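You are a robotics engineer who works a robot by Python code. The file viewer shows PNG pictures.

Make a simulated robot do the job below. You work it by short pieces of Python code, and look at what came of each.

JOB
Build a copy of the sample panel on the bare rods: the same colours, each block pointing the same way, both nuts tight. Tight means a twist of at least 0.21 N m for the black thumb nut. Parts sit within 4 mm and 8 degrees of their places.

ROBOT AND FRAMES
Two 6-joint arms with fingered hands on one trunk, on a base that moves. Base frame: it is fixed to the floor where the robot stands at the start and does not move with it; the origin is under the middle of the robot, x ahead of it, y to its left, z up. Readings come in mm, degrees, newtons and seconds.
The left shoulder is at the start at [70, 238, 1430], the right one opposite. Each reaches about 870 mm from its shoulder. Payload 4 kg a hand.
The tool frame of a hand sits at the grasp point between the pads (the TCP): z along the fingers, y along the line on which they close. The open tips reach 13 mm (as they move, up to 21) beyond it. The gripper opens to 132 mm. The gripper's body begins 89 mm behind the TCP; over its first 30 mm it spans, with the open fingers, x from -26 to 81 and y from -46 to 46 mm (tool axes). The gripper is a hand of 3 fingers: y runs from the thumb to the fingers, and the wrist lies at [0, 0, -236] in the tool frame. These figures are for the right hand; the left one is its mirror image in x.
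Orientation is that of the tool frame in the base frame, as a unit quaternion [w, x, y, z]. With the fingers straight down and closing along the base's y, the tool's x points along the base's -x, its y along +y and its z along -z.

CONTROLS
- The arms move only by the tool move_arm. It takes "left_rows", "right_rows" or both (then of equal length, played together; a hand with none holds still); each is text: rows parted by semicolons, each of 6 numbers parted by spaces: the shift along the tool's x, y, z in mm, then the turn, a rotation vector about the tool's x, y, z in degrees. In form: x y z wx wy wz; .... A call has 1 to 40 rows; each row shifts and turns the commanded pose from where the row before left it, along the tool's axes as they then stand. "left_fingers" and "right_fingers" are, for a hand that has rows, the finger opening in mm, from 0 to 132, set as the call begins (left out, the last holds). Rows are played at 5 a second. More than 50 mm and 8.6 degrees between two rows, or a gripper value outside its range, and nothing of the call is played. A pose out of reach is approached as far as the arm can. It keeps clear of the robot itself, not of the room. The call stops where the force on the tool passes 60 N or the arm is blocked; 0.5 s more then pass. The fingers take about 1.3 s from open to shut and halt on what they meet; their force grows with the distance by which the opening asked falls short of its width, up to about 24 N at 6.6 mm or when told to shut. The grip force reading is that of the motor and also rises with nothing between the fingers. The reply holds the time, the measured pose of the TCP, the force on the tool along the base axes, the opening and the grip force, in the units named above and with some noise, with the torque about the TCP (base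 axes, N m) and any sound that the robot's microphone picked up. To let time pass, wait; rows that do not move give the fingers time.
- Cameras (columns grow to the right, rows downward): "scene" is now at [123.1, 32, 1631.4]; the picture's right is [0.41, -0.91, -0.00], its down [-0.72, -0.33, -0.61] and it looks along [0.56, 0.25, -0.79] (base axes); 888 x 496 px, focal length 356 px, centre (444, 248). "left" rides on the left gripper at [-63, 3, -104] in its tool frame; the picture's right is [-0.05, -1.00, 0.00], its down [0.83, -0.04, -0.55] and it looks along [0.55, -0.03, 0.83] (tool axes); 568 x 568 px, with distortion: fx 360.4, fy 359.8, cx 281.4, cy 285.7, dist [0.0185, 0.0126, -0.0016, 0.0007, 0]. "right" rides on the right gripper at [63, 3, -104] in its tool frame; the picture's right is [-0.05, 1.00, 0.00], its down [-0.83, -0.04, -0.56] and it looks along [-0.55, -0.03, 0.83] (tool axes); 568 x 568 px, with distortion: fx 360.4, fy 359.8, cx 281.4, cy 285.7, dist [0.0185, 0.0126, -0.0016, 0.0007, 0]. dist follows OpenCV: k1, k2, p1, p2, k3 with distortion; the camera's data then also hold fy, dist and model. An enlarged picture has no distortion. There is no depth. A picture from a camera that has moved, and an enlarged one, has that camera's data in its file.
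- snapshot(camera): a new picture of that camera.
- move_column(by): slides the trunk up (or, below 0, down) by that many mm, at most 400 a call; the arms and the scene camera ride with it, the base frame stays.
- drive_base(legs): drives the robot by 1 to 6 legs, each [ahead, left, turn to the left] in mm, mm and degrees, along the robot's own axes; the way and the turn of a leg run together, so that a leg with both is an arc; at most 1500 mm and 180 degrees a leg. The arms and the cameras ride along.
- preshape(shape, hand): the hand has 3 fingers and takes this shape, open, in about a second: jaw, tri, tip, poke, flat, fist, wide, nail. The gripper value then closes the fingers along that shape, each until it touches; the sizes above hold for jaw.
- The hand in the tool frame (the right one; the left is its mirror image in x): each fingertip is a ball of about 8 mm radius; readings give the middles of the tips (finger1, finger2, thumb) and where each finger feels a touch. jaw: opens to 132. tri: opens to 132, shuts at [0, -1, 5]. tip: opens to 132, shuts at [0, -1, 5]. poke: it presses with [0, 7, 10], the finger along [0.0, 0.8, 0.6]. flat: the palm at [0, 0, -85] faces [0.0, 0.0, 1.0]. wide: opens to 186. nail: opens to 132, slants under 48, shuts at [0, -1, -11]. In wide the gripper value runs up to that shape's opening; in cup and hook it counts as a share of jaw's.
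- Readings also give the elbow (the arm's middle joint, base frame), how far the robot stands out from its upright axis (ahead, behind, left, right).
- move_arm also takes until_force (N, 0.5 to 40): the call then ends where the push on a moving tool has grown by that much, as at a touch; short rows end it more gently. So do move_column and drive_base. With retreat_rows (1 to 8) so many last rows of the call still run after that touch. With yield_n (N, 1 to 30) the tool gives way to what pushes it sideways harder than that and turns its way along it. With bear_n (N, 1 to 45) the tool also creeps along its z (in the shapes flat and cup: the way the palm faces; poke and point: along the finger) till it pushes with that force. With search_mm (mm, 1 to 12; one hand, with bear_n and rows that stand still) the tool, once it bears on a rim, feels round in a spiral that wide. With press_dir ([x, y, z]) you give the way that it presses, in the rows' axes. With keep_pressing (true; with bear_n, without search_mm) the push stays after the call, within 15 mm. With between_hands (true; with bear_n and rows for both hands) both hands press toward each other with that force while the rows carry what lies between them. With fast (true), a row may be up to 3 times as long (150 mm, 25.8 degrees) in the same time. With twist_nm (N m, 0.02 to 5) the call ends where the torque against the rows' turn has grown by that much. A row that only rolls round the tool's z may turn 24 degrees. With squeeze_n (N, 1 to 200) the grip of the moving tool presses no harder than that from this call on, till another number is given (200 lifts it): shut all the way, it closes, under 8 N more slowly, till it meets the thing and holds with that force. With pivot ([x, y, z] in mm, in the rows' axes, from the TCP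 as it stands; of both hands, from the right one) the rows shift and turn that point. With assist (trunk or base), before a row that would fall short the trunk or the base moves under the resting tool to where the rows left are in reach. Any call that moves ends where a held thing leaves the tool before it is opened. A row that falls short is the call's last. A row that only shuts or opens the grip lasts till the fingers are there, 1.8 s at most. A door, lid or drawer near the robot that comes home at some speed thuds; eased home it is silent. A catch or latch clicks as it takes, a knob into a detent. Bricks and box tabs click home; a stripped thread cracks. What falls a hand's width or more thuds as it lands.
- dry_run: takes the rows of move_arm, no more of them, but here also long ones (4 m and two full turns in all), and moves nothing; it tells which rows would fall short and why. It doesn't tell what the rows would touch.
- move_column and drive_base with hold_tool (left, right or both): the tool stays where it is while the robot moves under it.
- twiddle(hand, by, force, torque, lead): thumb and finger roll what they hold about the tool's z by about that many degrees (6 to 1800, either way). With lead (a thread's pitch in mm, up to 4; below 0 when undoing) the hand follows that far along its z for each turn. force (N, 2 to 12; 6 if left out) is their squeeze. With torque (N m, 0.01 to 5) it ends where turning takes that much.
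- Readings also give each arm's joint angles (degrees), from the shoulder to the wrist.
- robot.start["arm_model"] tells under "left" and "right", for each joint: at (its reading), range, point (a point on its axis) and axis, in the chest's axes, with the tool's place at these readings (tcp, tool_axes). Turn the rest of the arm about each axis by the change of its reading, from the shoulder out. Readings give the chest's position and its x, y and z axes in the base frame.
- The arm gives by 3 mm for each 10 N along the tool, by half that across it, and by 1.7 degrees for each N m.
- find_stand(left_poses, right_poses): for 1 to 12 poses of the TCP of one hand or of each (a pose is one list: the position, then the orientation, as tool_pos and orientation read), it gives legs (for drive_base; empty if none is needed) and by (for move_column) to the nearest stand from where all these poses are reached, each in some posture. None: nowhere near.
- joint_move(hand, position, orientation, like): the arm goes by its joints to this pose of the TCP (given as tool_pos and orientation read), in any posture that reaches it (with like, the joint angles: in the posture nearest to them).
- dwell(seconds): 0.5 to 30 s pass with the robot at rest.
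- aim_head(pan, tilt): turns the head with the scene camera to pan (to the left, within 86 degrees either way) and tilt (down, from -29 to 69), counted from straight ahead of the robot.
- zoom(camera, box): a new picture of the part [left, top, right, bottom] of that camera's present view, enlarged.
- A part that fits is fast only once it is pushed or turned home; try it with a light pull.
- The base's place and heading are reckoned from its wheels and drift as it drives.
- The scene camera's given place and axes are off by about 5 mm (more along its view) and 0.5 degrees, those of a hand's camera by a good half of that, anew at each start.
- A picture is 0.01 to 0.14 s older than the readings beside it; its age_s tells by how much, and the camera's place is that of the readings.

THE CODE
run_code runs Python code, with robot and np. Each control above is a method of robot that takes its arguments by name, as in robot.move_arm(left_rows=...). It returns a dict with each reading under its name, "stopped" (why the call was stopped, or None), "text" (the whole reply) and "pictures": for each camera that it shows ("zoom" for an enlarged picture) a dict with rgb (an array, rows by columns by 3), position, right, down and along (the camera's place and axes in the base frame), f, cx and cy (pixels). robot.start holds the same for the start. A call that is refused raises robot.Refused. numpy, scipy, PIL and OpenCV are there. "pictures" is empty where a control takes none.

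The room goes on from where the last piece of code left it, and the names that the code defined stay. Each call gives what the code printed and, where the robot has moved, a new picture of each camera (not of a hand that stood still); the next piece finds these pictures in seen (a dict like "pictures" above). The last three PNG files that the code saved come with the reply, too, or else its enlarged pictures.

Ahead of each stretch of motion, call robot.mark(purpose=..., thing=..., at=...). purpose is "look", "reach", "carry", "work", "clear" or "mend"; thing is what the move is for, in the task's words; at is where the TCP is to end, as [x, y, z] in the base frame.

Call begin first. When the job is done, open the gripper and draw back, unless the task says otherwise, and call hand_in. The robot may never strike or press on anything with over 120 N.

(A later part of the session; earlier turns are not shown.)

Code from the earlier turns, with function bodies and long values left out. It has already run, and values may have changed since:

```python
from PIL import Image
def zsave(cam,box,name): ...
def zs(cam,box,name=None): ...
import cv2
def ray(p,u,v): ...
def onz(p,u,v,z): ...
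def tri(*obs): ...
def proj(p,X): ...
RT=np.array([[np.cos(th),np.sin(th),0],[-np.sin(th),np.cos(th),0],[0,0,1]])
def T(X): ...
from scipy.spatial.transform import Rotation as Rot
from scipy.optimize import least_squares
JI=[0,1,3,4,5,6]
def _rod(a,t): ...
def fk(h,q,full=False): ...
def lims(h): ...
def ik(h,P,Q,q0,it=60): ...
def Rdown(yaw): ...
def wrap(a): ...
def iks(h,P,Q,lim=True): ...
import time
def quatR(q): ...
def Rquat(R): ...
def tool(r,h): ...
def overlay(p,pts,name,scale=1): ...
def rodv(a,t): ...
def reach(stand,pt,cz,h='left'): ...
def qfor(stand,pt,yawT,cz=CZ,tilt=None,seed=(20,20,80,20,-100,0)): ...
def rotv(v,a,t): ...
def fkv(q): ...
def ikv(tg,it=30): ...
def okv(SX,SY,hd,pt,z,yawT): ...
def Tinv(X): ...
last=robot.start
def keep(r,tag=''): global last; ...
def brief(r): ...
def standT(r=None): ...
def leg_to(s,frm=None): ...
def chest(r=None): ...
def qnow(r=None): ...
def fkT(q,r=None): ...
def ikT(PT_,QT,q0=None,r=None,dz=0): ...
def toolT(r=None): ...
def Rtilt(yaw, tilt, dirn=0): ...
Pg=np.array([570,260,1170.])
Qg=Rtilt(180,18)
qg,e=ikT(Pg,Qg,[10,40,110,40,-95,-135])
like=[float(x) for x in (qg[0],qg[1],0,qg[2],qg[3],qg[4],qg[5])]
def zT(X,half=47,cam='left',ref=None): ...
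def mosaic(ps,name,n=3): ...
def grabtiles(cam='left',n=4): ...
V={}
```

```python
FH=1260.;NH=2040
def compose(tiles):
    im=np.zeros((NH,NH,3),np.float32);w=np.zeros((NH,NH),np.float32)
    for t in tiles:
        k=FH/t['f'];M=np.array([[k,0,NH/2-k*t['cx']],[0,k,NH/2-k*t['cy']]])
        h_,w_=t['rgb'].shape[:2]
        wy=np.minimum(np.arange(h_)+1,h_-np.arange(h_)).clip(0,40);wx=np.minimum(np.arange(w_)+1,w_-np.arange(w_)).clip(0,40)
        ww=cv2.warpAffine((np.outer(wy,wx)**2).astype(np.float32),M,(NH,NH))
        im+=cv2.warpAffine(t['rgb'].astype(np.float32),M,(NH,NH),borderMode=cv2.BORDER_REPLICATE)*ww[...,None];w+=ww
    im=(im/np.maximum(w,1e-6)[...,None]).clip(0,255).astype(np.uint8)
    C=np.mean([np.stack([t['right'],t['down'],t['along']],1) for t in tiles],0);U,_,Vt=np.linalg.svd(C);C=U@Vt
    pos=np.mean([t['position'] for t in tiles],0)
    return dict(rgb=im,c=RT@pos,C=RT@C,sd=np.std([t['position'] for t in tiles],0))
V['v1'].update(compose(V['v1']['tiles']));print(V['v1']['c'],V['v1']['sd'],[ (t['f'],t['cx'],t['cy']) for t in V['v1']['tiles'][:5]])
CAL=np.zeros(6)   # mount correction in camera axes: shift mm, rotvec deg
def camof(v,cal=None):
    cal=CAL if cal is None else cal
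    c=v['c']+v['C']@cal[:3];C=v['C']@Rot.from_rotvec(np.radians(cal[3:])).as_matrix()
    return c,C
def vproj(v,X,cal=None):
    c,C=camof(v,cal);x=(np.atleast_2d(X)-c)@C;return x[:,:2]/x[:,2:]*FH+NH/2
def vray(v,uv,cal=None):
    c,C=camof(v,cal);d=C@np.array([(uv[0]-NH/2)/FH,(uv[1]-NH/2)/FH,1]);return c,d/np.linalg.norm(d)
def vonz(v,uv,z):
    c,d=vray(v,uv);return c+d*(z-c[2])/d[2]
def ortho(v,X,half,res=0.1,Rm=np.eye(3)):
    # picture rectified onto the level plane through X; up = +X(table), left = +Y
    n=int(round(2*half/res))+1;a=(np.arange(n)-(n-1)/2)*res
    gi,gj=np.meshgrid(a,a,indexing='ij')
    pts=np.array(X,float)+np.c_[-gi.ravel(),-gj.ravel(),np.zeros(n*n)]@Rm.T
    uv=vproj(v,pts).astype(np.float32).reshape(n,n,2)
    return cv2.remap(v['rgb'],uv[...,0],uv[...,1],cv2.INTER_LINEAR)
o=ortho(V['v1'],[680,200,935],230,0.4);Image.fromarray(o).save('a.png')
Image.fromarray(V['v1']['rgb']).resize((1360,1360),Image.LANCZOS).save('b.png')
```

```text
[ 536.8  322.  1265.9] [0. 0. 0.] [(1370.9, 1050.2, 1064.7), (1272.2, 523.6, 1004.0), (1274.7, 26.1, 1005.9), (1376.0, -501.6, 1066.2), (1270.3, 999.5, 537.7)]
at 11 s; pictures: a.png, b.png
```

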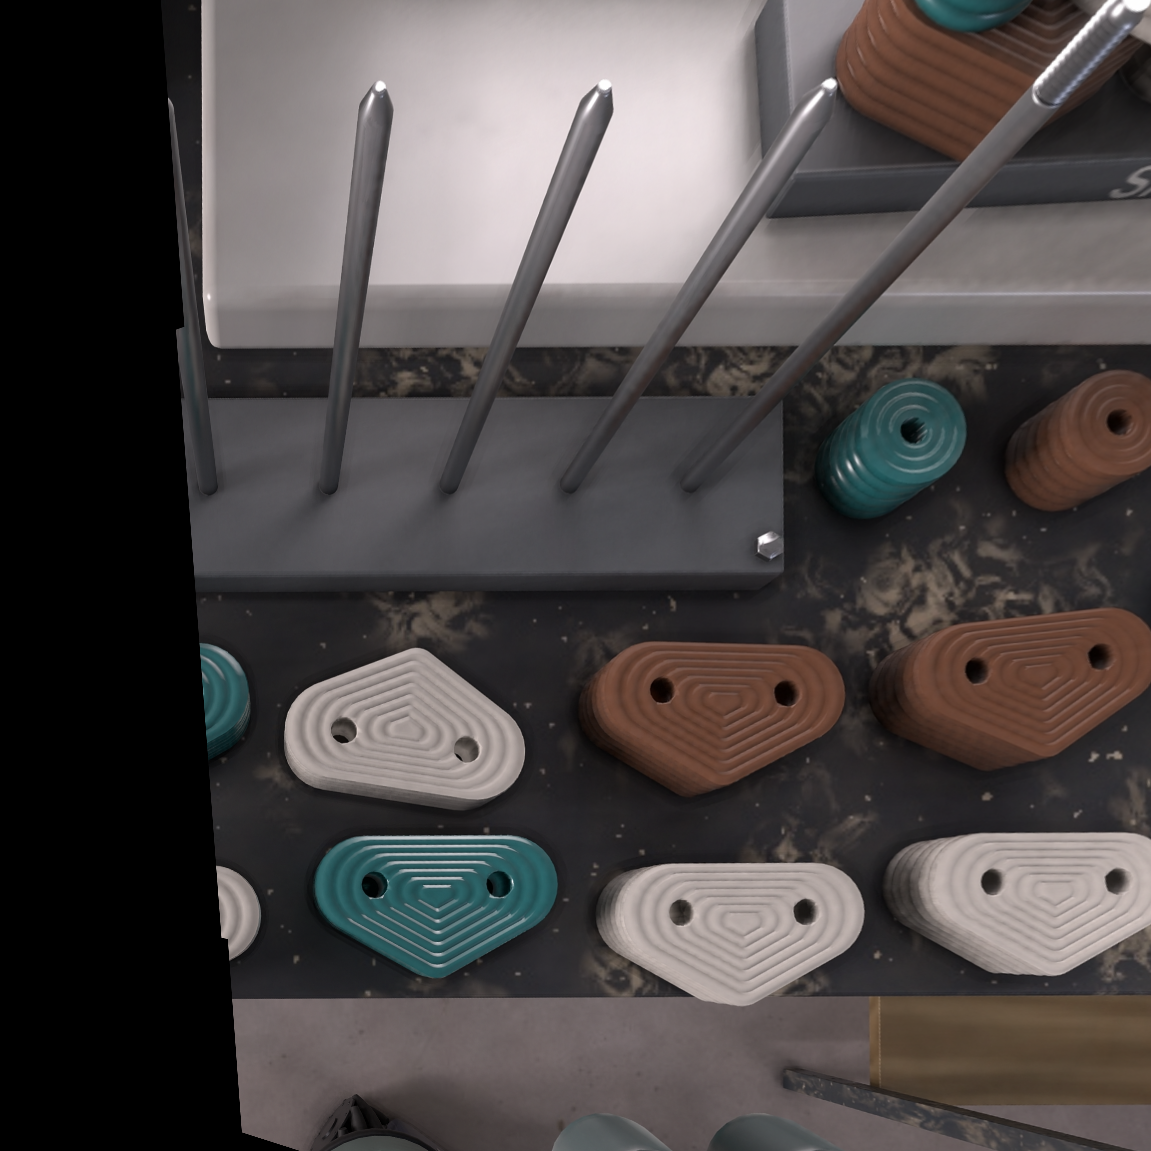

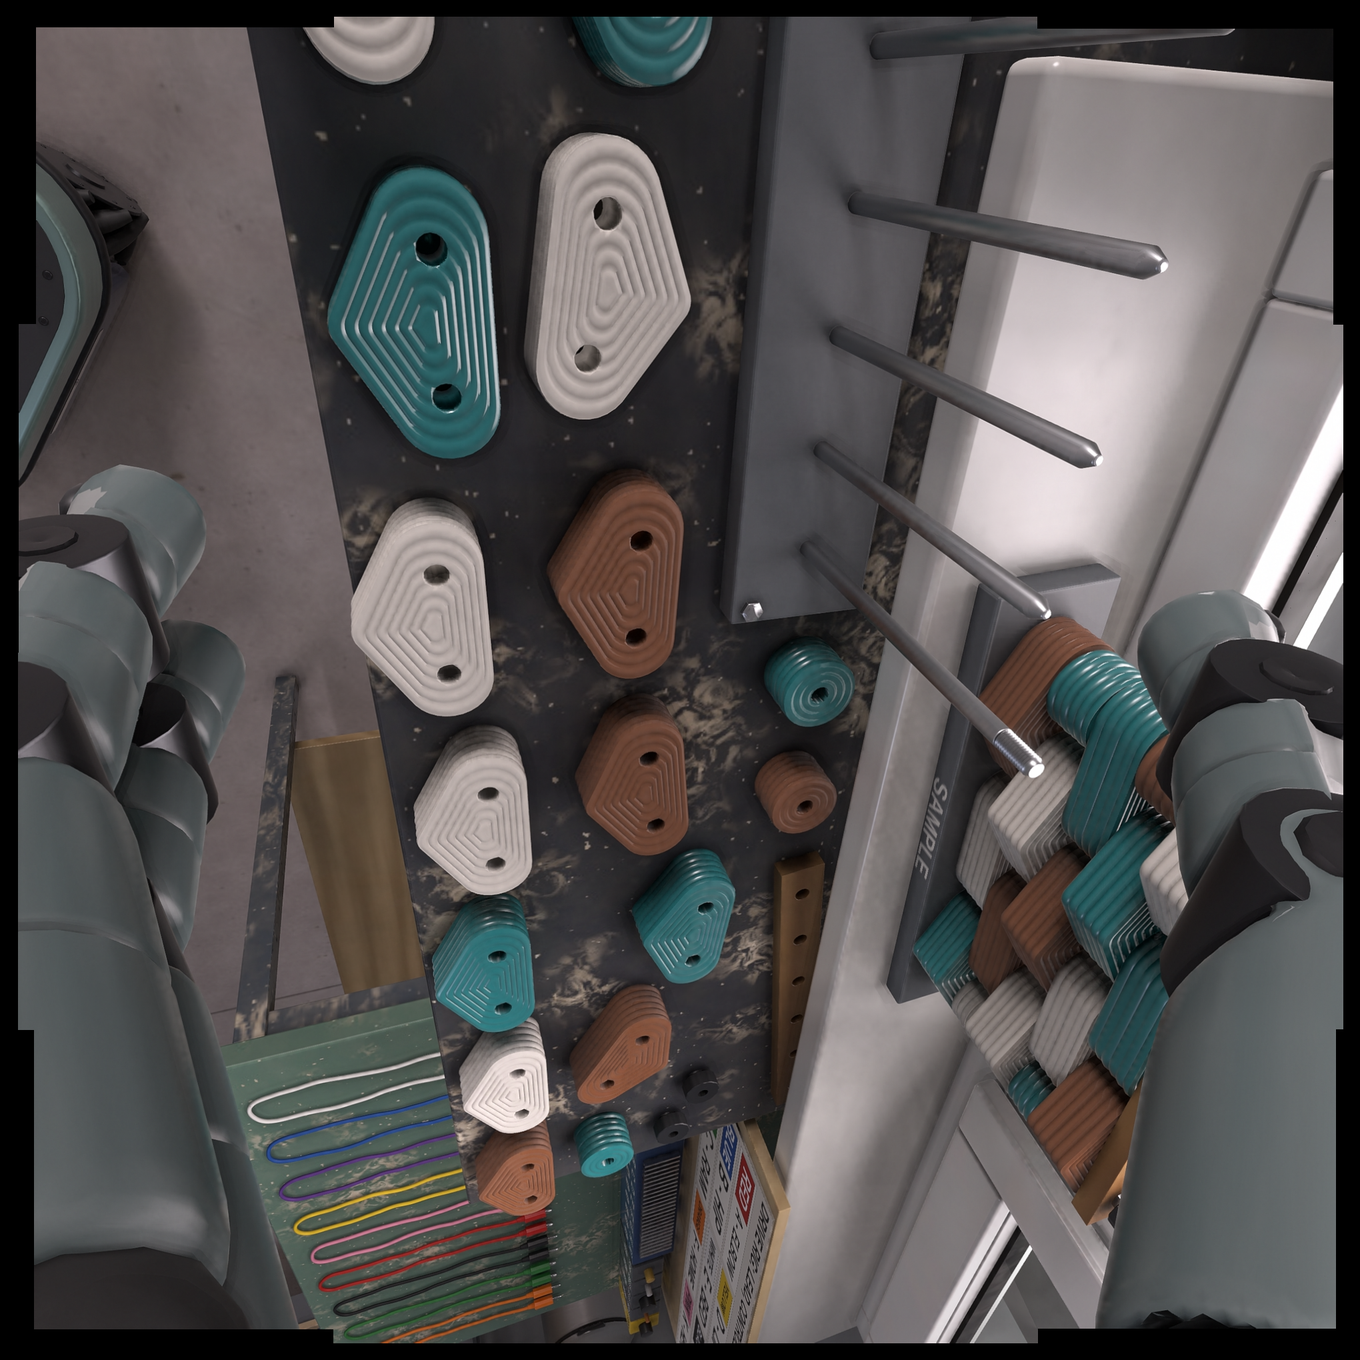

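```python
def par2R(p):
    # p: x y z yaw tiltX tiltY  (tiltX: fingers lean toward +X, tiltY: toward +Y)
    return Rot.from_rotvec(np.radians([p[5],-p[4],0])).as_matrix()@Rdown(p[3])
def R2par(P,Q,yawnear=None):
    z=Q[:,2];ax=np.cross([0,0,-1.],z);s=np.linalg.norm(ax);ang=np.arctan2(s,-z[2])
    rv=ax/s*ang if s>1e-9 else np.zeros(3)
    Q0=Rot.from_rotvec(-rv).as_matrix()@Q;yaw=np.degrees(np.arctan2(Q0[1,1],Q0[0,1]))
    if yawnear is None: yawnear=qnow()[5]+360-35   # unwrapped like the wrist roll: front = 180, back = 360
    yaw=yawnear+wrap(yaw-yawnear)
    return np.array([*P,yaw,-np.degrees(rv[1]),np.degrees(rv[0])])
def pnow(r=None): return R2par(*toolT(r))
def curve(wps,blend):
    wps=[np.array(list(w)+[0]*(6-len(w)),float) for w in wps];pts=[wps[0]]
    for i in range(1,len(wps)-1):
        a,b,c=wps[i-1:i+2];bl=blend[i-1] if hasattr(blend,'__len__') else blend
        la=max(np.linalg.norm((b-a)[:3]),1e-6);lc=max(np.linalg.norm((c-b)[:3]),1e-6)
        p0=b+(a-b)*min(.5,bl/la);p2=b+(c-b)*min(.5,bl/lc)
        pts+=list(np.linspace(pts[-1],p0,30)[1:])
        pts+=[(1-t)**2*p0+2*t*(1-t)*b+t*t*p2 for t in np.linspace(0,1,20)[1:]]
    pts+=list(np.linspace(pts[-1],wps[-1],30)[1:])
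    return np.array(pts)
def sample(pts,vmax=40,wmax=8.2,ease=True):
    d=np.diff(pts,axis=0);c=np.maximum(np.linalg.norm(d[:,:3],axis=1)/vmax,np.linalg.norm(d[:,3:],axis=1)/wmax)
    s=np.r_[0,np.cumsum(c+1e-9)];Lg=s[-1]
    if ease and Lg>0.8:
        n=max(2,int(np.ceil(Lg+1.0)));w=np.ones(n);w[0]=0.55;w[-1]=0.45
    else:
        n=max(1,int(np.ceil(Lg-1e-6)));w=np.ones(n)
    u=np.cumsum(w)/w.sum()*Lg
    return np.array([[np.interp(x,s,pts[:,k]) for k in range(6)] for x in u])
def rows_of(ps,P,Q):
    rows=[]
    for p in ps:
        Rn=par2R(p);d=Q.T@(p[:3]-P);w=np.degrees(Rot.from_matrix(Q.T@Rn).as_rotvec())
        rows.append(np.r_[d,w]);P,Q=p[:3],Rn
    return rows
def rtxt(rows): return '; '.join(' '.join('%.3f'%x for x in r) for r in rows)
def check(ps,verbose=False,dz=0):
    q=qnow();L=lims('left');worst=[];bad=False
    for p in ps:
        q2,e=ikT(p[:3],par2R(p),q,dz=dz);mg=np.minimum(q2-L[:,0],L[:,1]-q2)
        if verbose or e>1 or mg.min()<1: print('   ',p,q2,round(e,1))
        bad|=bool(e>1 or mg.min()<0);worst.append(mg);q=q2
    print('margins',np.min(worst,0),'rows',len(ps),'BAD' if bad else '')
    return not bad
def plan(wps,blend=30,vmax=40,wmax=8.2,ease=True):
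    return sample(curve([pnow()]+list(wps),blend),vmax,wmax,ease)
def go(wps,blend=30,vmax=40,wmax=8.2,ease=True,force=False,hold=0,**kw):
    ps=plan(wps,blend,vmax,wmax,ease)
    if not check(ps) and not force: raise RuntimeError('path out of limits')
    rows=rows_of(ps,*toolT())+[np.zeros(6)]*hold
    for i in range(0,len(rows),40):
        r=keep(robot.move_arm(left_rows=rtxt(rows[i:i+40]),**kw))
        if r['stopped']: break
    brief(r);return r
def mark(purpose,thing,at): robot.mark(purpose=purpose,thing=thing,at=[float(x) for x in Tinv(at[:3])])
def view(name):
    r=robot.snapshot(camera='left');tiles=grabtiles()
    v=dict(r=r if 'left_tool_pos' in r else last,full=r['pictures']['left']);v.update(compose(tiles));v['P'],v['Q']=toolT(v['r']);V[name]=v
    return v
V['v1']['P'],V['v1']['Q']=toolT(V['v1']['r'])
print(pnow())
r=robot.snapshot(camera='left');print(r.keys());print(r['text'][:200])
mark('reach','brown block',[615,185,1075])
r=go([[615,185,1075,180,4,0]],left_fingers=68)
print(r['left_fingertips'])
v=view('v2');Image.fromarray(v['rgb']).resize((1360,1360),Image.LANCZOS).save('b.png')
```

```text
[ 570.5  257.8 1168.7  179.9   18.     0. ]
dict_keys(['stopped', 'text', 'taken', 'pictures'])
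taken
margins [ 60.1  48.4  15.6 119.9   5.8  32.2] rows 5 
t 12.9 stop None | T pos [ 615.8  186.4 1075.2] yaw 179.77 z [  3.8  -0.1 -57.2] F [ 0.1 -0.6 -0.1] tq [0.02, 0.0, -0.02] gap 67.5 0.2 q [12.1, 26.1, 0.0, 101.1, 24.9, -108.9, -139.6] cz 1493.4
[[-11.9, 42.0, 5.0], [12.0, 41.9, 4.7], [0.9, -42.5, 4.3]]
at 13 s; pictures: scene, left, b.png
```

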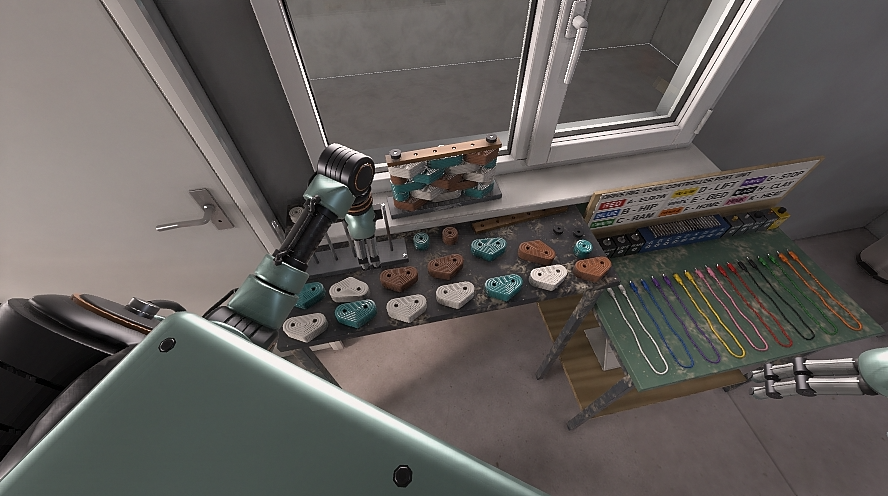

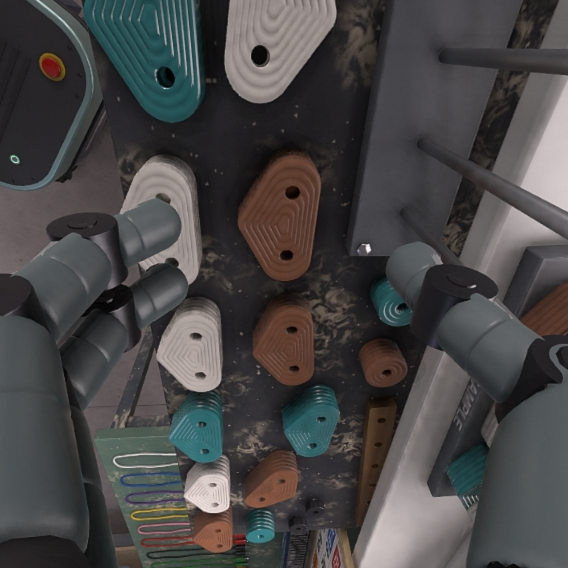

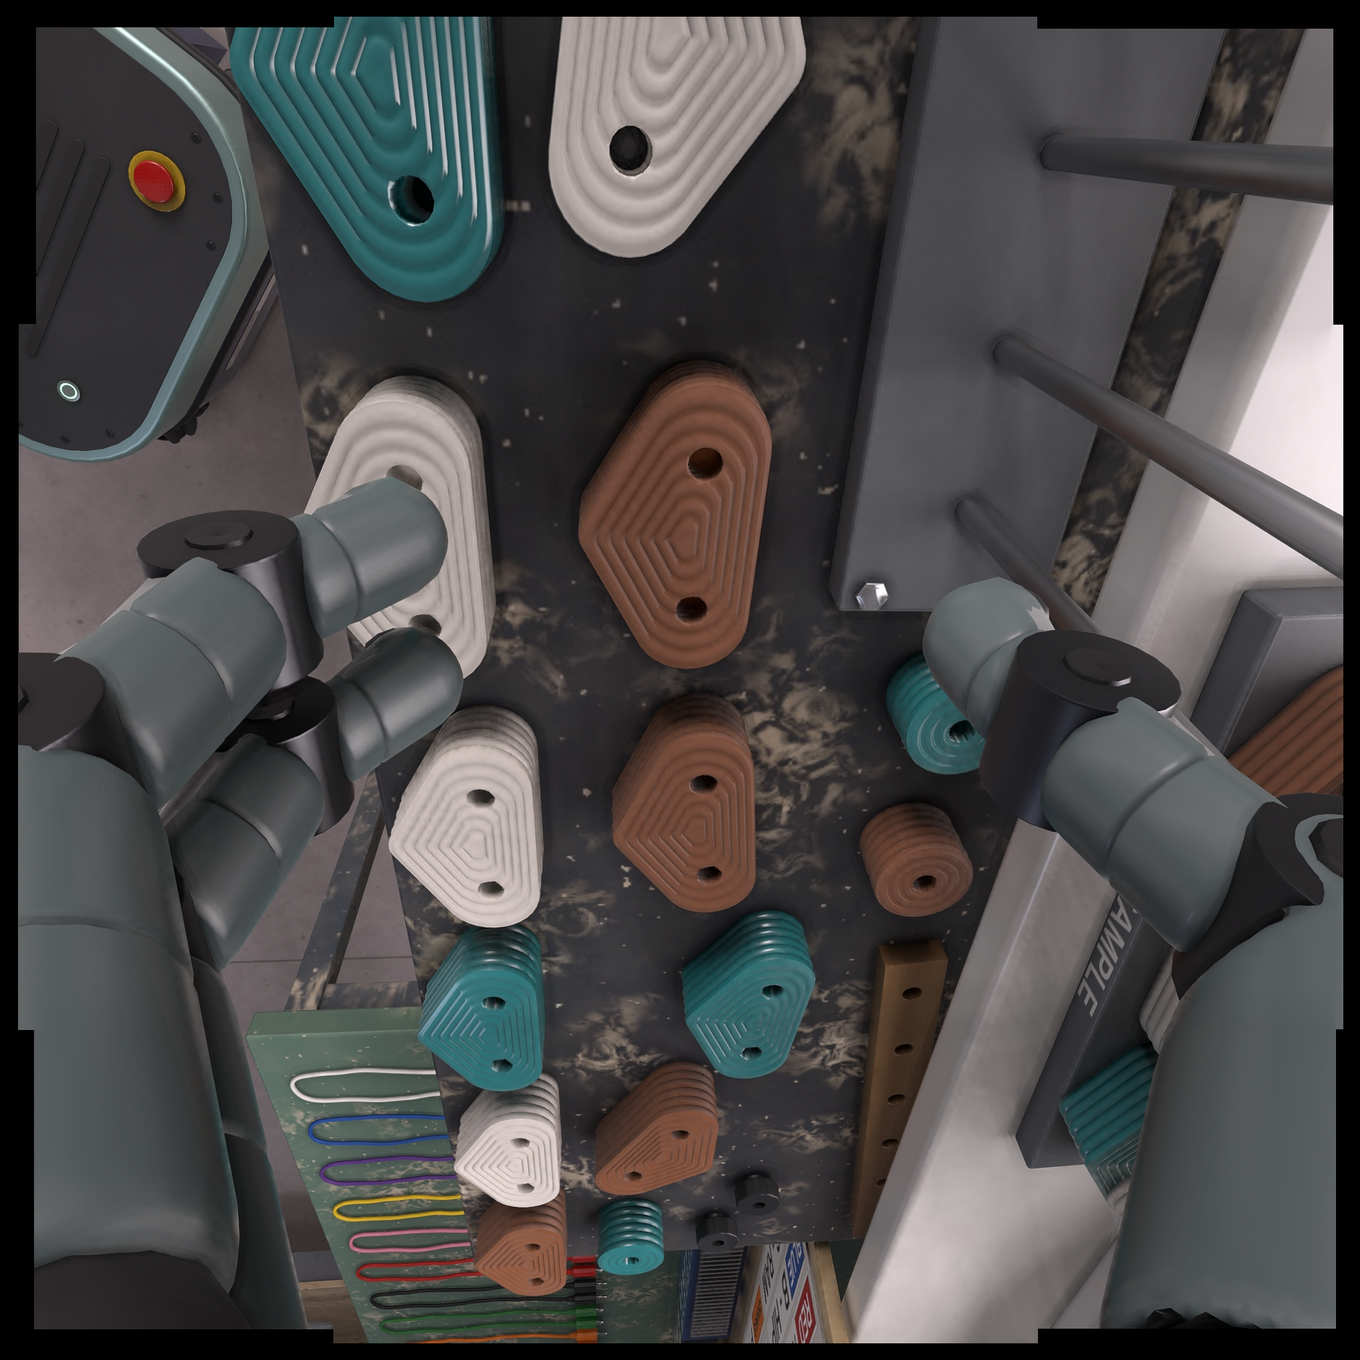

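```python
DBG=[]
def circ(v,X,rad=(4.4,5.8),search=5,Rm=np.eye(3),sign=1,dbg=True,res=0.1):
    half=search+rad[1]+2
    o=ortho(v,X,half,res,Rm);g=np.log(o.astype(np.float32).sum(2)+45);g=cv2.GaussianBlur(g,(0,0),0.25/res)
    gx=cv2.Sobel(g,cv2.CV_32F,1,0)/8/res;gy=cv2.Sobel(g,cv2.CV_32F,0,1)/8/res
    mg=np.hypot(gx,gy);k=np.sqrt(1/(mg+0.05));gx*=k;gy*=k
    n=o.shape[0];c0=(n-1)/2;best=(-1e9,)
    an=np.linspace(0,2*np.pi,72,endpoint=False);ca,sa=np.cos(an),np.sin(an)
    def sc(cx,cy,r):
        x=(cx[:,None]+r/res*ca).astype(np.float32);y=(cy[:,None]+r/res*sa).astype(np.float32)
        d=cv2.remap(gx,x,y,cv2.INTER_LINEAR)*ca+cv2.remap(gy,x,y,cv2.INTER_LINEAR)*sa
        return (np.abs(d) if sign==0 else sign*d).mean(1)
    a=np.arange(-search,search+.01,.25)/res+c0;cx,cy=[z.ravel() for z in np.meshgrid(a,a)]
    for r in np.arange(rad[0],rad[1]+.01,.2):
        s=sc(cx,cy,r);i=s.argmax()
        if s[i]>best[0]: best=(s[i],cx[i],cy[i],r)
    a=np.arange(-.3,.31,.05)/res;dx,dy=[z.ravel() for z in np.meshgrid(a,a)];b0=best
    for r in np.arange(b0[3]-.2,b0[3]+.21,.05):
        s=sc(b0[1]+dx,b0[2]+dy,r);i=s.argmax()
        if s[i]>best[0]: best=(s[i],b0[1]+dx[i],b0[2]+dy[i],r)
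    s,cx,cy,r=best
    Xc=np.array(X,float)+Rm@np.array([-(cy-c0)*res,-(cx-c0)*res,0])
    if dbg:
        o=o.copy();cv2.circle(o,(int(cx*16),int(cy*16)),int(r/res*16),(255,255,0),1,cv2.LINE_AA,4)
        o=cv2.resize(o,(200,200));cv2.putText(o,'%.2f r%.1f'%(s,r),(3,14),0,0.45,(255,60,60),1);DBG.append(o)
    return vproj(v,Xc)[0],float(s),float(r),Xc
def showdbg(name='a.png',n=8):
    if DBG: mosaic(list(DBG),name,min(n,len(DBG)))
    DBG.clear()
def o2T(px,py,c=(680,200),half=230,res=.4): return np.array([c[0]+half-py*res,c[1]+half-px*res,935.])
PTS={'W5a':o2T(344,730),'W5b':o2T(466,749),'T2a':o2T(375,884),'T2b':o2T(499,884),'B1a':o2T(662,690),'B1b':o2T(786,692),'W2a':o2T(681,912),'W2b':o2T(805,911),'B2a':o2T(976,670),'B2b':o2T(1100,657),'W3a':o2T(992,882),'W3b':o2T(1116,881),'Tr1':o2T(913,431),'Br':o2T(1119,422)}
OBS={}
for k,X in PTS.items(): OBS[('v1',k)]=circ(V['v1'],X)[0]
for k in ['W5b','T2b','B1a','B1b','B2a','B2b','W3a','W3b','Br']: OBS[('v2',k)]=circ(V['v2'],PTS[k],search=7)[0]
showdbg()
def vtri(k,views=None):
    A=np.zeros((3,3));b=np.zeros(3);rs=[]
    for (vn,kk),uv in OBS.items():
        if kk==k and (views is None or vn in views):
            o,d=vray(V[vn],uv);M=np.eye(3)-np.outer(d,d);A+=M;b+=M@o;rs.append((o,M))
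    if len(rs)<2: return None,None
    X=np.linalg.solve(A,b);return X,np.array([np.linalg.norm(M@(X-o)) for o,M in rs])
for k in PTS: print(k,*vtri(k))
```

```text
W5a None None
W5b [611.2 242.5 931. ] [0. 0.]
T2a None None
T2b [556.8 228.9 929. ] [0. 0.]
B1a [635.9 162.1 928.5] [0.1 0.1]
B1b [634.4 111.8 929.3] [0.1 0.1]
W2a None None
W2b None None
B2a [644.2  32.8 927.4] [0.2 0.2]
B2b [649.2 -15.6 929.6] [0.1 0.1]
W3a [557.9  30.4 932. ] [0.4 0.4]
W3b [557.8 -19.8 932.2] [0.2 0.2]
Tr1 None None
Br [741.7 -17.9 934.8] [0.2 0.2]
at 13 s; pictures: a.png
```

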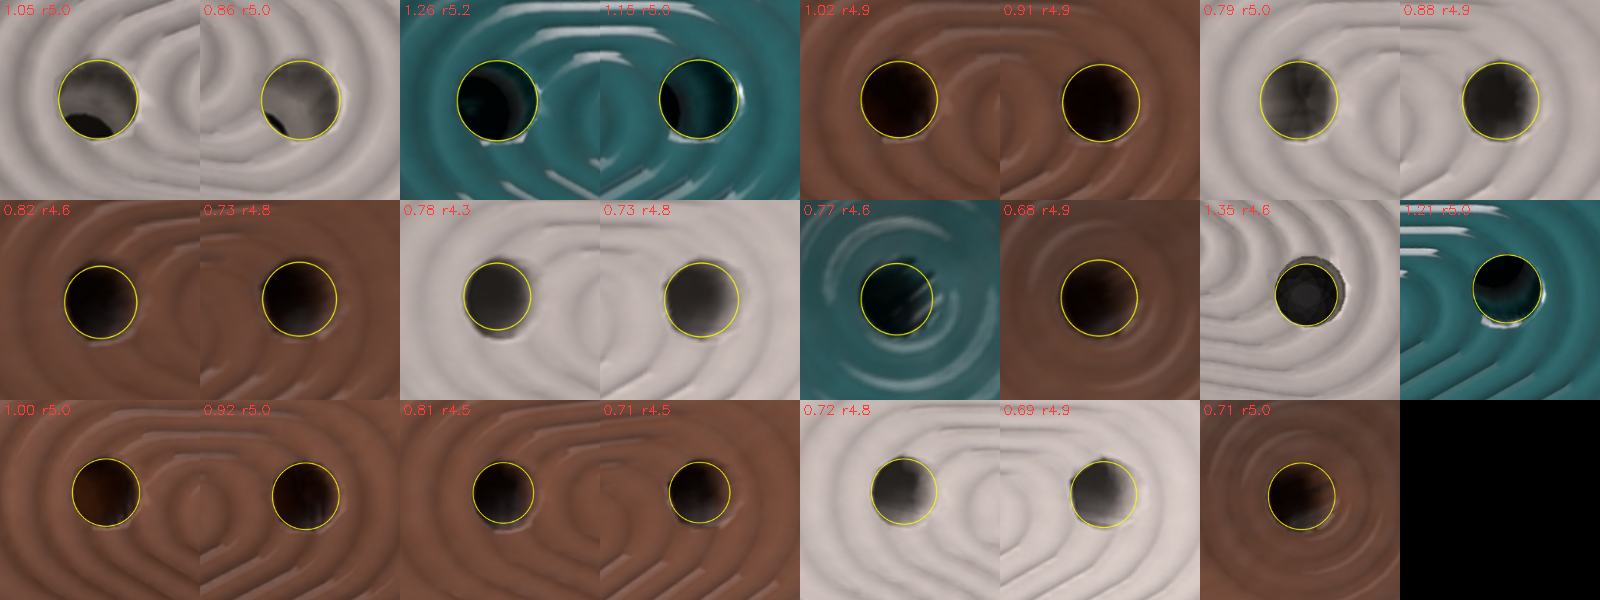

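```python
def tipcrops(v,rr=8):
    out=[]
    for t in v['r']['left_fingertips']:
        X=v['P']+v['Q']@np.array(t);c,C=camof(v);d=X-c;D=np.linalg.norm(d);d/=D
        a=np.cross(d,C[:,1]);a=-a/np.linalg.norm(a);b=np.cross(d,a)
        n=400;g=(np.arange(n)-199.5)*0.1;gi,gj=np.meshgrid(g,g,indexing='ij')
        uv=vproj(v,X+gj.ravel()[:,None]*a+gi.ravel()[:,None]*b).astype(np.float32).reshape(n,n,2)
        o=cv2.remap(v['rgb'],uv[...,0],uv[...,1],cv2.INTER_LINEAR);o=(255*(o/255.)**0.7).astype(np.uint8)
        cv2.circle(o,(200,200),int(rr*10),(255,255,0),1,cv2.LINE_AA);cv2.circle(o,(200,200),2,(255,0,0),-1);out.append(o)
    return out
mosaic(tipcrops(V['v1'])+tipcrops(V['v2']),'a.png')
for n in ('v1','v2'):
    v=V[n];print(v['Q'].T@(v['c']-v['P']),np.round(v['Q'].T@v['C']*100,1))
```

```text
[ -64.2    2.1 -102.9] [[ -5.4  83.   55.5]
 [-99.9  -4.6  -2.8]
 [  0.2 -55.6  83.1]]
[ -62.6    2.3 -102.7] [[ -5.3  83.1  55.3]
 [-99.9  -4.3  -3. ]
 [ -0.1 -55.4  83.2]]
at 13 s; pictures: a.png
```

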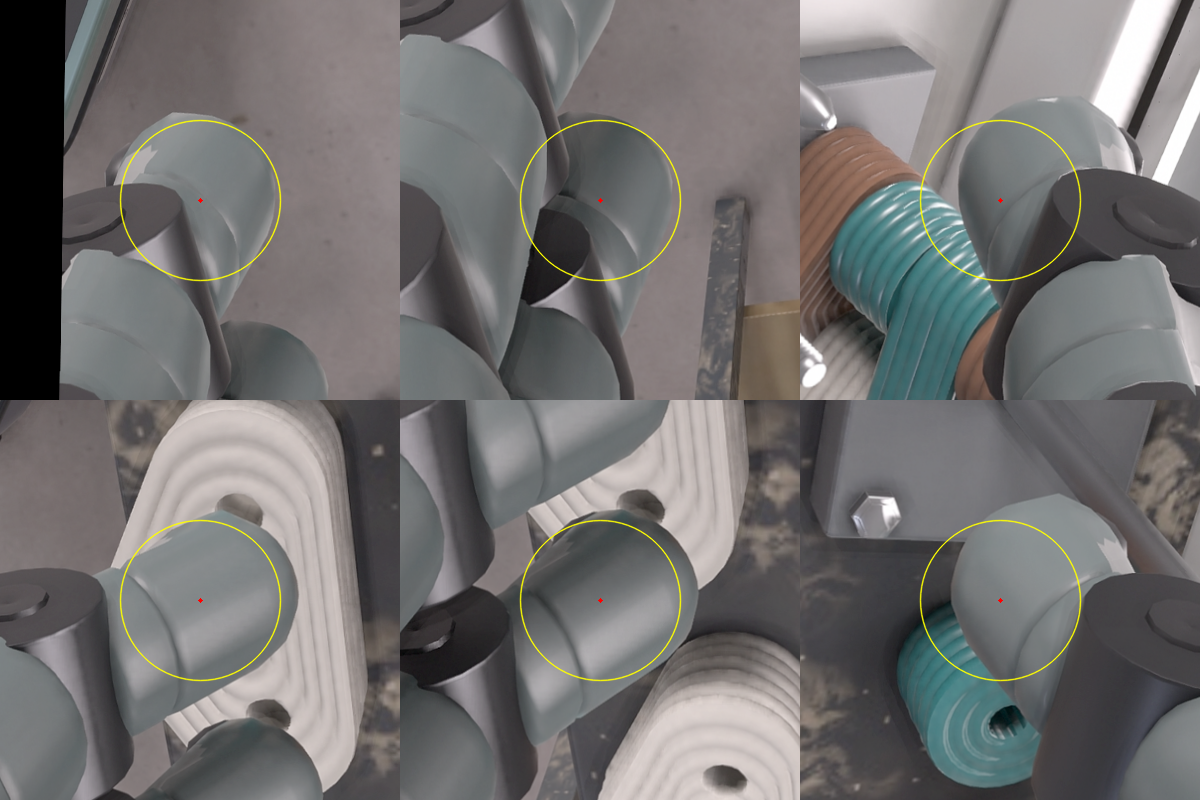

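```python
for i in range(6):
    r=robot.dwell(seconds=0.5);p=robot.snapshot(camera='left')['pictures']['left']
    P,Q=tool(r,'left');C=np.stack([p['right'],p['down'],p['along']],1)
    print(r['time'],T(P),T(p['position']),Q.T@(p['position']-P),r['left_orientation'],np.round(p['along']*1000,1),r['left_joint angles'],r['chest position'],r['robot x, y, heading'])
keep(r);
```

```text
13.4 [ 615.9  186.4 1075.1] [ 607.   249.2 1177.3] [ -62.6    2.2 -102.7] [-0.027, 0.816, -0.577, 0.02] [ 265.7 -493.9 -828. ] [12.1, 26.1, 0.0, 101.1, 24.8, -108.9, -139.6] [-44.1, 160.6, 1493.4] [-48.6, 157.6, -16.8]
13.9 [ 615.8  186.4 1075.3] [ 606.9  249.2 1177.4] [ -62.6    2.2 -102.6] [-0.027, 0.816, -0.577, 0.02] [ 265.9 -494.  -827.9] [12.1, 26.1, 0.0, 101.1, 24.8, -108.9, -139.6] [-44.3, 160.7, 1493.4] [-48.6, 157.6, -16.8]
14.4 [ 615.8  186.4 1075.2] [ 606.8  249.2 1177.4] [ -62.6    2.3 -102.7] [-0.027, 0.816, -0.577, 0.02] [ 265.8 -494.1 -827.8] [12.1, 26.1, 0.0, 101.1, 24.8, -108.9, -139.6] [-44.3, 160.7, 1493.4] [-48.6, 157.6, -16.8]
15.0 [ 615.8  186.4 1075.2] [ 606.9  249.2 1177.4] [ -62.6    2.2 -102.7] [-0.027, 0.816, -0.577, 0.02] [ 265.8 -494.1 -827.8] [12.1, 26.1, 0.0, 101.1, 24.8, -108.9, -139.6] [-44.3, 160.7, 1493.4] [-48.6, 157.6, -16.8]
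15.5 [ 615.8  186.4 1075.2] [ 606.9  249.2 1177.4] [ -62.6    2.2 -102.7] [-0.027, 0.816, -0.577, 0.02] [ 265.8 -494.1 -827.9] [12.1, 26.1, 0.0, 101.1, 24.8, -108.9, -139.6] [-44.3, 160.7, 1493.4] [-48.6, 157.6, -16.8]
16.0 [ 615.8  186.4 1075.2] [ 606.9  249.2 1177.4] [ -62.6    2.2 -102.7] [-0.027, 0.816, -0.577, 0.02] [ 265.8 -494.1 -827.9] [12.1, 26.1, 0.0, 101.1, 24.8, -108.9, -139.6] [-44.3, 160.7, 1493.4] [-48.6, 157.6, -16.8]
at 16 s; pictures: scene
```

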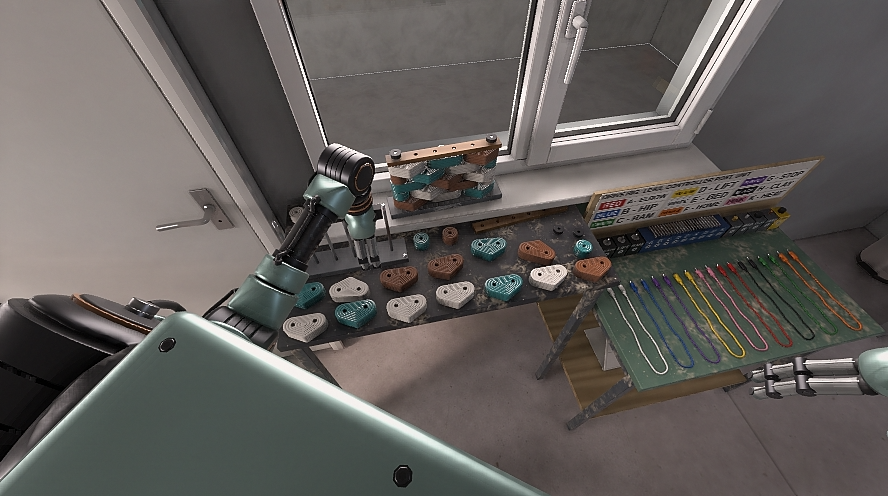

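```python
p=robot.snapshot(camera='left')['pictures']['left']
P,Q=tool(last,'left');C=np.stack([p['right'],p['down'],p['along']],1)
CT=Q.T@C;U,_,Vt=np.linalg.svd(CT);CT=U@Vt;cT=np.array([-62.6,2.25,-102.7])
def tool_from_cam(c,C):
    Q=C@CT.T;U,_,Vt=np.linalg.svd(Q);Q=U@Vt;return c-Q@cT,Q
def toolT(r=None):
    if r is not None:
        P,Q=tool(r,'left');return RT@P,RT@Q
    p=robot.snapshot(camera='left')['pictures']['left']
    return tool_from_cam(RT@np.array(p['position']),RT@np.stack([p['right'],p['down'],p['along']],1))
for v in V.values(): v['P'],v['Q']=tool_from_cam(v['c'],v['C'])
def view(name):
    v=dict(r=last);v.update(compose(grabtiles()));v['P'],v['Q']=tool_from_cam(v['c'],v['C']);V[name]=v
    return v
def show(v,name='b.png',n=1200): Image.fromarray(v['rgb']).resize((n,n),Image.LANCZOS).save(name)
mark('reach','brown block',[628,137,927])
r=go([[628,137,965,178.3,0,0]],left_fingers=66)
v=view('v3');print(R2par(v['P'],v['Q']));show(v)
```

```text
margins [ 79.   36.7  46.4 141.6   7.7  22.9] rows 5 
t 17.4 stop None | T pos [629.  140.  965.3] yaw 178.69 z [  0.3   0.  -57.3] F [-0.8  0.2 -0.3] tq [-0.02, 0.02, 0.0] gap 66.1 0.2 q [18.6, 14.2, 0.0, 75.2, 13.5, -93.9, -148.7] cz 1493.4
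[629.7 138.4 966.  178.5   0.1  -0.1]
at 17 s; pictures: scene, left, b.png
```

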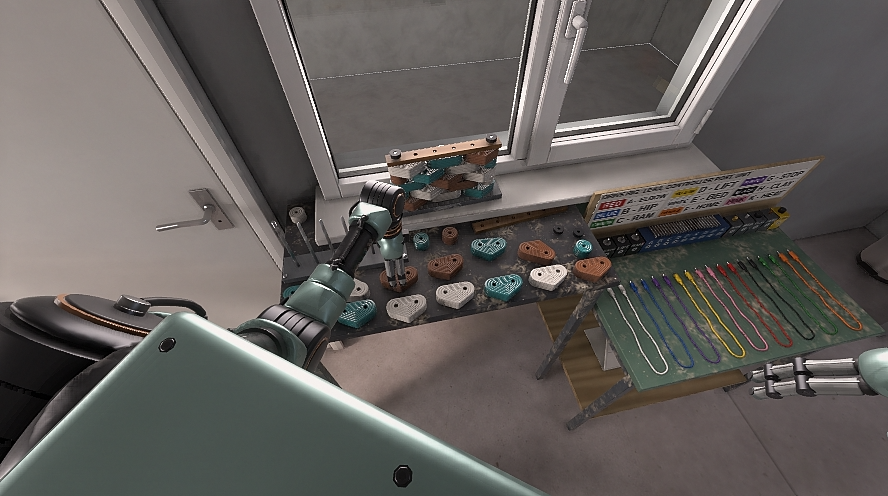

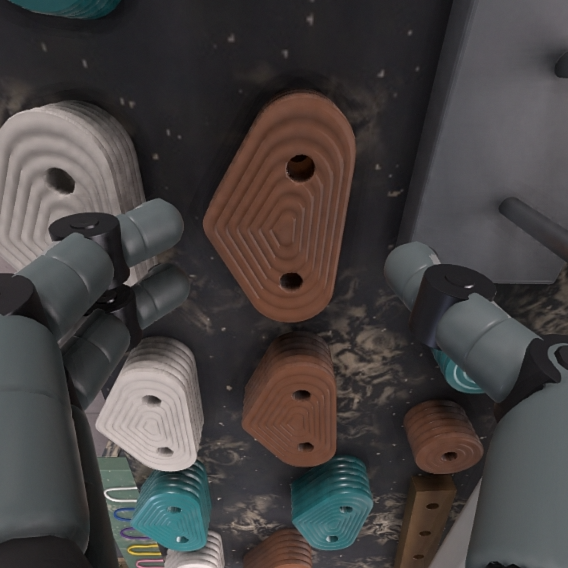

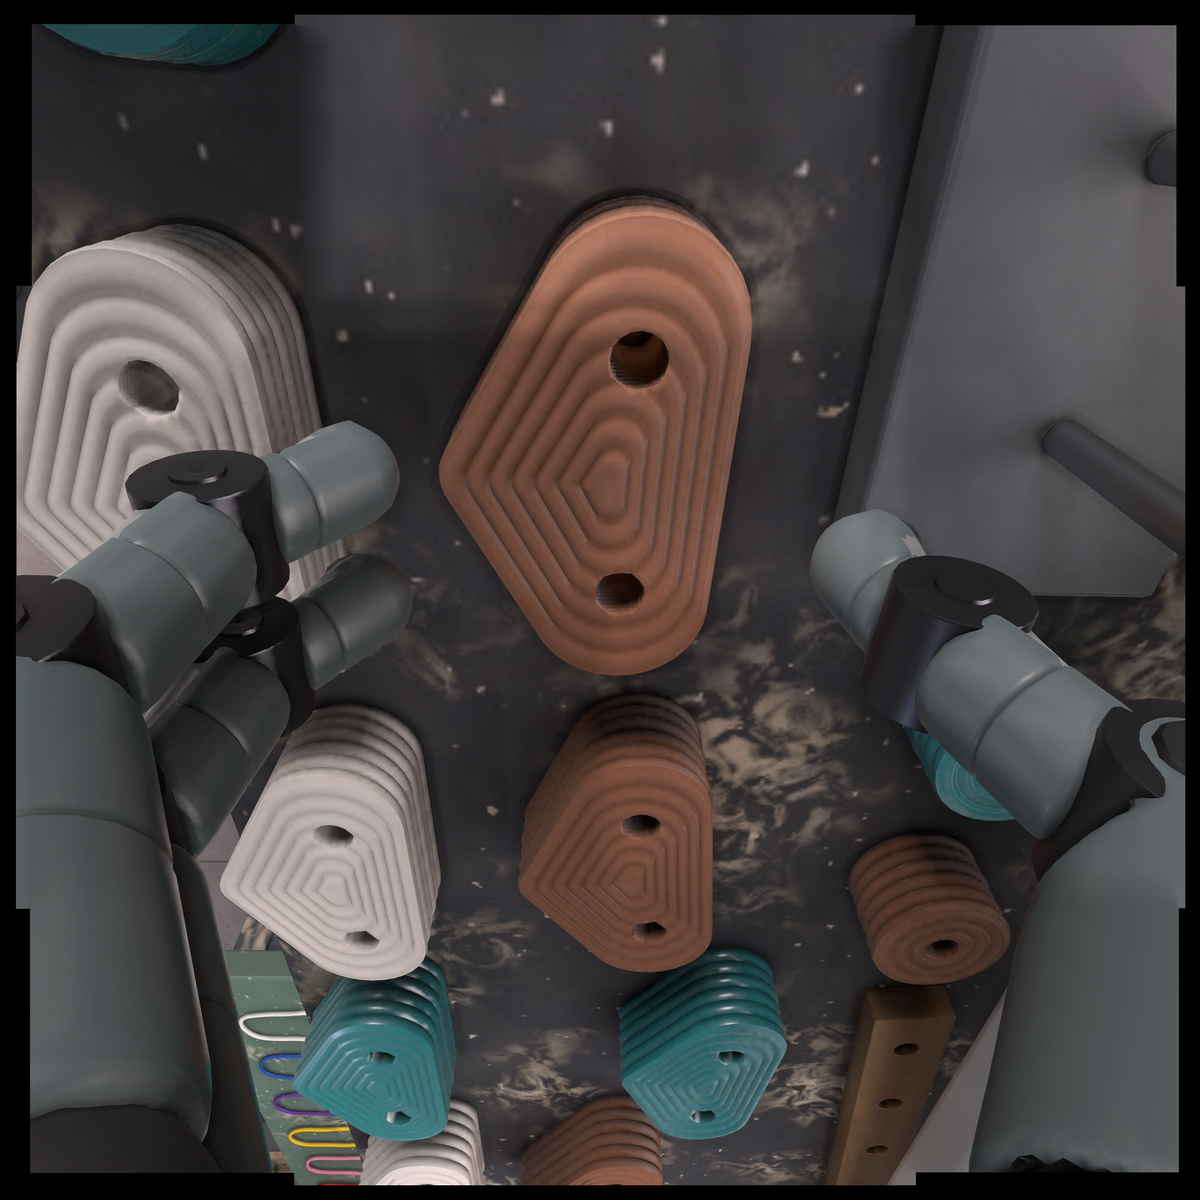

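```python
def settle():
    a=None
    for i in range(12):
        b=np.array(robot.snapshot(camera='left')['pictures']['left']['position'])
        if a is not None and np.linalg.norm(a-b)<0.12: break
        a=b;time.sleep(0.25)
def view(name):
    settle()
    v=dict(r=last);v.update(compose(grabtiles()));v['P'],v['Q']=tool_from_cam(v['c'],v['C']);V[name]=v
    return v
v=view('v3');print(R2par(v['P'],v['Q']),v['sd'])
def orthomap(v,z,box=(515,800,-440,440),res=0.35):
    X=np.arange(box[1],box[0],-res);Y=np.arange(box[3],box[2],-res);gx,gy=np.meshgrid(X,Y,indexing='ij')
    c,C=camof(v);x=(np.stack([gx,gy,np.full_like(gx,z)],-1)-c)@C
    uv=(x[...,:2]/np.maximum(x[...,2:],1)*FH+NH/2).astype(np.float32)
    ok=(x[...,2]>20)&(uv>50).all(-1)&(uv<NH-50).all(-1)&(np.linalg.norm(x,axis=-1)**2/(c[2]-z)<900)
    o=cv2.remap(v['rgb'],uv[...,0],uv[...,1],cv2.INTER_LINEAR)
    return o,ok,X,Y
def tmatch(va,vb,z,maxoff=5,res=0.35,box=(515,800,-440,440)):
    A,oa,X,Y=orthomap(va,z,box,res);B,ob,_,_=orthomap(vb,z,box,res)
    def prep(o):
        g=np.log(o.astype(np.float32).sum(2)+45);return cv2.GaussianBlur(g,(0,0),1.5)-cv2.GaussianBlur(g,(0,0),12)
    a,b=prep(A),prep(B);hw=int(7/res);so=int(maxoff/res)
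    sat=A.max(2).astype(int)-A.min(2);dark=(A.max(2)<135)&(sat<32)
    m=cv2.erode((oa&ob).astype(np.uint8),np.ones((2*(hw+so)+1,)*2,np.uint8),borderValue=0)&cv2.erode(dark.astype(np.uint8),np.ones((2*hw+7,)*2,np.uint8))
    cs=cv2.goodFeaturesToTrack(a,150,0.01,hw,mask=m,blockSize=11)
    out=[]
    for x,y in (cs.reshape(-1,2).astype(int) if cs is not None else []):
        s=cv2.matchTemplate(b[y-hw-so:y+hw+so+1,x-hw-so:x+hw+so+1],a[y-hw:y+hw+1,x-hw:x+hw+1],cv2.TM_CCOEFF_NORMED)
        i,j=np.unravel_index(s.argmax(),s.shape)
        if s[i,j]<0.8 or min(i,j)==0 or max(i,j)==2*so: continue
        di=.5*(s[i-1,j]-s[i+1,j])/(s[i-1,j]-2*s[i,j]+s[i+1,j]);dj=.5*(s[i,j-1]-s[i,j+1])/(s[i,j-1]-2*s[i,j]+s[i,j+1])
        Pa=np.array([X[y],Y[x],z]);Pb=Pa-[(i+di-so)*res,(j+dj-so)*res,0]
        out.append((vproj(va,Pa)[0],vproj(vb,Pb)[0],Pa,Pb))
    return out
TM={}
for a,b in (('v1','v2'),('v2','v3'),('v1','v3')):
    TM[a,b]=tmatch(V[a],V[b],900.);d=np.array([m[3]-m[2] for m in TM[a,b]]);print(a,b,len(d),np.median(d,0),d.std(0))
for k in ['B1a','B1b']: OBS[('v3',k)]=circ(V['v3'],vtri(k)[0])[0];print(k,*vtri(k))
showdbg()
```

```text
[629.7 138.4 966.  178.5   0.1  -0.1] [0. 0. 0.]
v1 v2 110 [-0.1 -0.6  0. ] [0.4 0.6 0. ]
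v2 v3 105 [ 2.4 -1.9  0. ] [0.8 1.1 0. ]
v1 v3 91 [ 2.4 -2.4  0. ] [1.  1.1 0. ]
B1a [637.2 160.4 924.2] [0.2 0.8 0.8]
B1b [635.7 108.7 924.9] [0.4 0.9 1. ]
at 17 s; pictures: a.png
```

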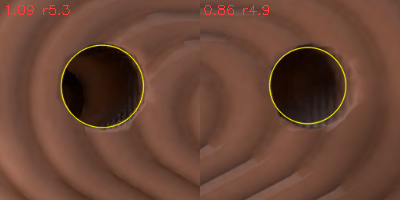

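```python
def rays(v,uv,cal,dp=None):
    c,C=camof(v,cal)
    if dp is not None:
        Rr=Rot.from_rotvec(np.radians(dp[3:])).as_matrix();c=v['P']+dp[:3]+Rr@(c-v['P']);C=Rr@C
    uv=np.atleast_2d(uv);d=np.c_[(uv-NH/2)/FH,np.ones(len(uv))]@C.T
    return c,d
def onplane(v,uv,z,cal,dp=None):
    c,d=rays(v,uv,cal,dp);return c+d*((z-c[2])/d[:,2])[:,None]
def ba(names,sp=0.3,sr=0.05,pitch=None,verbose=True):
    def res(x):
        cal=x[:6];zt=x[6];zb=x[7];dp={n:x[8+6*i:14+6*i] for i,n in enumerate(names)}
        out=[cal[:3]/2.5,cal[3:]/0.35]+[np.r_[d[:3]/sp,d[3:]/sr] for d in dp.values()]
        for (a,b),M in TM.items():
            if a in dp and b in dp and len(M):
                e=onplane(V[a],[m[0] for m in M],zt,cal,dp[a])-onplane(V[b],[m[1] for m in M],zt,cal,dp[b]);out.append(e[:,:2].ravel()/0.3)
        H={}
        for (n,k),uv in OBS.items():
            if n in dp and k[-1] in 'ab': H.setdefault(k,{})[n]=onplane(V[n],uv,zb,cal,dp[n])[0]
        for k,d in H.items():
            a=np.array(list(d.values()));out.append((a-a.mean(0))[:,:2].ravel()/0.4)
            if pitch and k[-1]=='a' and k[:-1]+'b' in H:
                for n in d:
                    if n in H[k[:-1]+'b']: out.append([(np.linalg.norm(d[n]-H[k[:-1]+'b'][n])-pitch)/0.3])
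        return np.concatenate(out)
    x0=np.r_[CAL,900,930,np.zeros(6*len(names))]
    s=least_squares(res,x0,loss='soft_l1');x=s.x
    sd=np.sqrt(np.diag(np.linalg.inv(s.jac.T@s.jac)))
    if verbose:
        print('cal',np.round(x[:6],2).tolist(),'+-',np.round(sd[:6],2).tolist(),'zt,zb',x[6:8],sd[6:8],'rms',np.sqrt(np.mean(s.fun**2)).round(2))
        for i,n in enumerate(names): print('  ',n,np.round(x[8+6*i:14+6*i],2).tolist())
    return x
x=ba(['v1','v2','v3'],0.05,0.01)
x=ba(['v1','v2','v3'],1,0.2)
```

```text
cal [-5.62, 1.71, 1.96, -0.28, 0.63, -0.06] +- [2.58, 3.01, 2.13, 0.06, 0.12, 0.11] zt,zb [904.3 933.2] [1.6 1.7] rms 1.33
   v1 [-0.01, -0.08, -0.02, 0.0, 0.0, -0.05]
   v2 [0.31, 0.33, 0.78, -0.0, -0.06, 0.01]
   v3 [-0.07, -0.01, -0.05, 0.01, 0.01, 0.01]
cal [-1.17, -0.5, 0.87, -0.03, 0.23, 0.1] +- [2.81, 2.53, 2.58, 0.14, 0.23, 0.29] zt,zb [904.1 933.3] [3. 3.] rms 1.08
   v1 [0.65, -0.96, -0.66, -0.0, -0.03, -0.06]
   v2 [0.2, 0.17, 0.72, 0.04, -0.04, 0.03]
   v3 [-1.11, 0.61, -0.03, -0.04, -0.01, 0.05]
at 17 s; pictures: none, as the robot has not moved
```

```python
CAL=np.array([-1.2,0,0.5,-0.1,0.3,0.05])
for n in ('v1','v2','v3'):
    for z in (928,931,934):
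        a,b=[vonz(V[n],OBS[n,k],z) for k in ('B1a','B1b')];print(n,z,(a+b)/2,np.linalg.norm(a-b).round(2),np.degrees(np.arctan2(*(b-a)[1::-1])).round(2))
for k in ('W5','T2','W2'):
    a,b=[vonz(V['v1'],OBS['v1',k+s],931) for s in 'ab'];print(k,(a+b)/2,np.linalg.norm(a-b).round(2),np.degrees(np.arctan2(*(b-a)[1::-1])).round(2))
o=ortho(V['v3'],[636,136,931],70,0.14);Image.fromarray(o).save('a.png')
mosaic(tipcrops(V['v3']),'b.png')
```

```text
v1 928 [636.5 135.6 928. ] 50.99 -91.31
v1 931 [635.6 137.2 931. ] 50.54 -91.31
v1 934 [634.7 138.9 934. ] 50.09 -91.31
v2 928 [635.5 135.7 928. ] 51.0 -91.43
v2 931 [635.1 137.1 931. ] 50.39 -91.43
v2 934 [634.8 138.5 934. ] 49.77 -91.43
v3 928 [636.6 135.4 928. ] 51.74 -91.37
v3 931 [636.4 136.8 931. ] 50.63 -91.37
v3 934 [636.3 138.2 934. ] 49.52 -91.37
W5 [615.8 266.6 931. ] 50.32 -98.79
T2 [557.4 253.7 931. ] 50.35 -89.67
W2 [546.4 129.7 931. ] 50.47 -89.56
at 17 s; pictures: a.png, b.png
```

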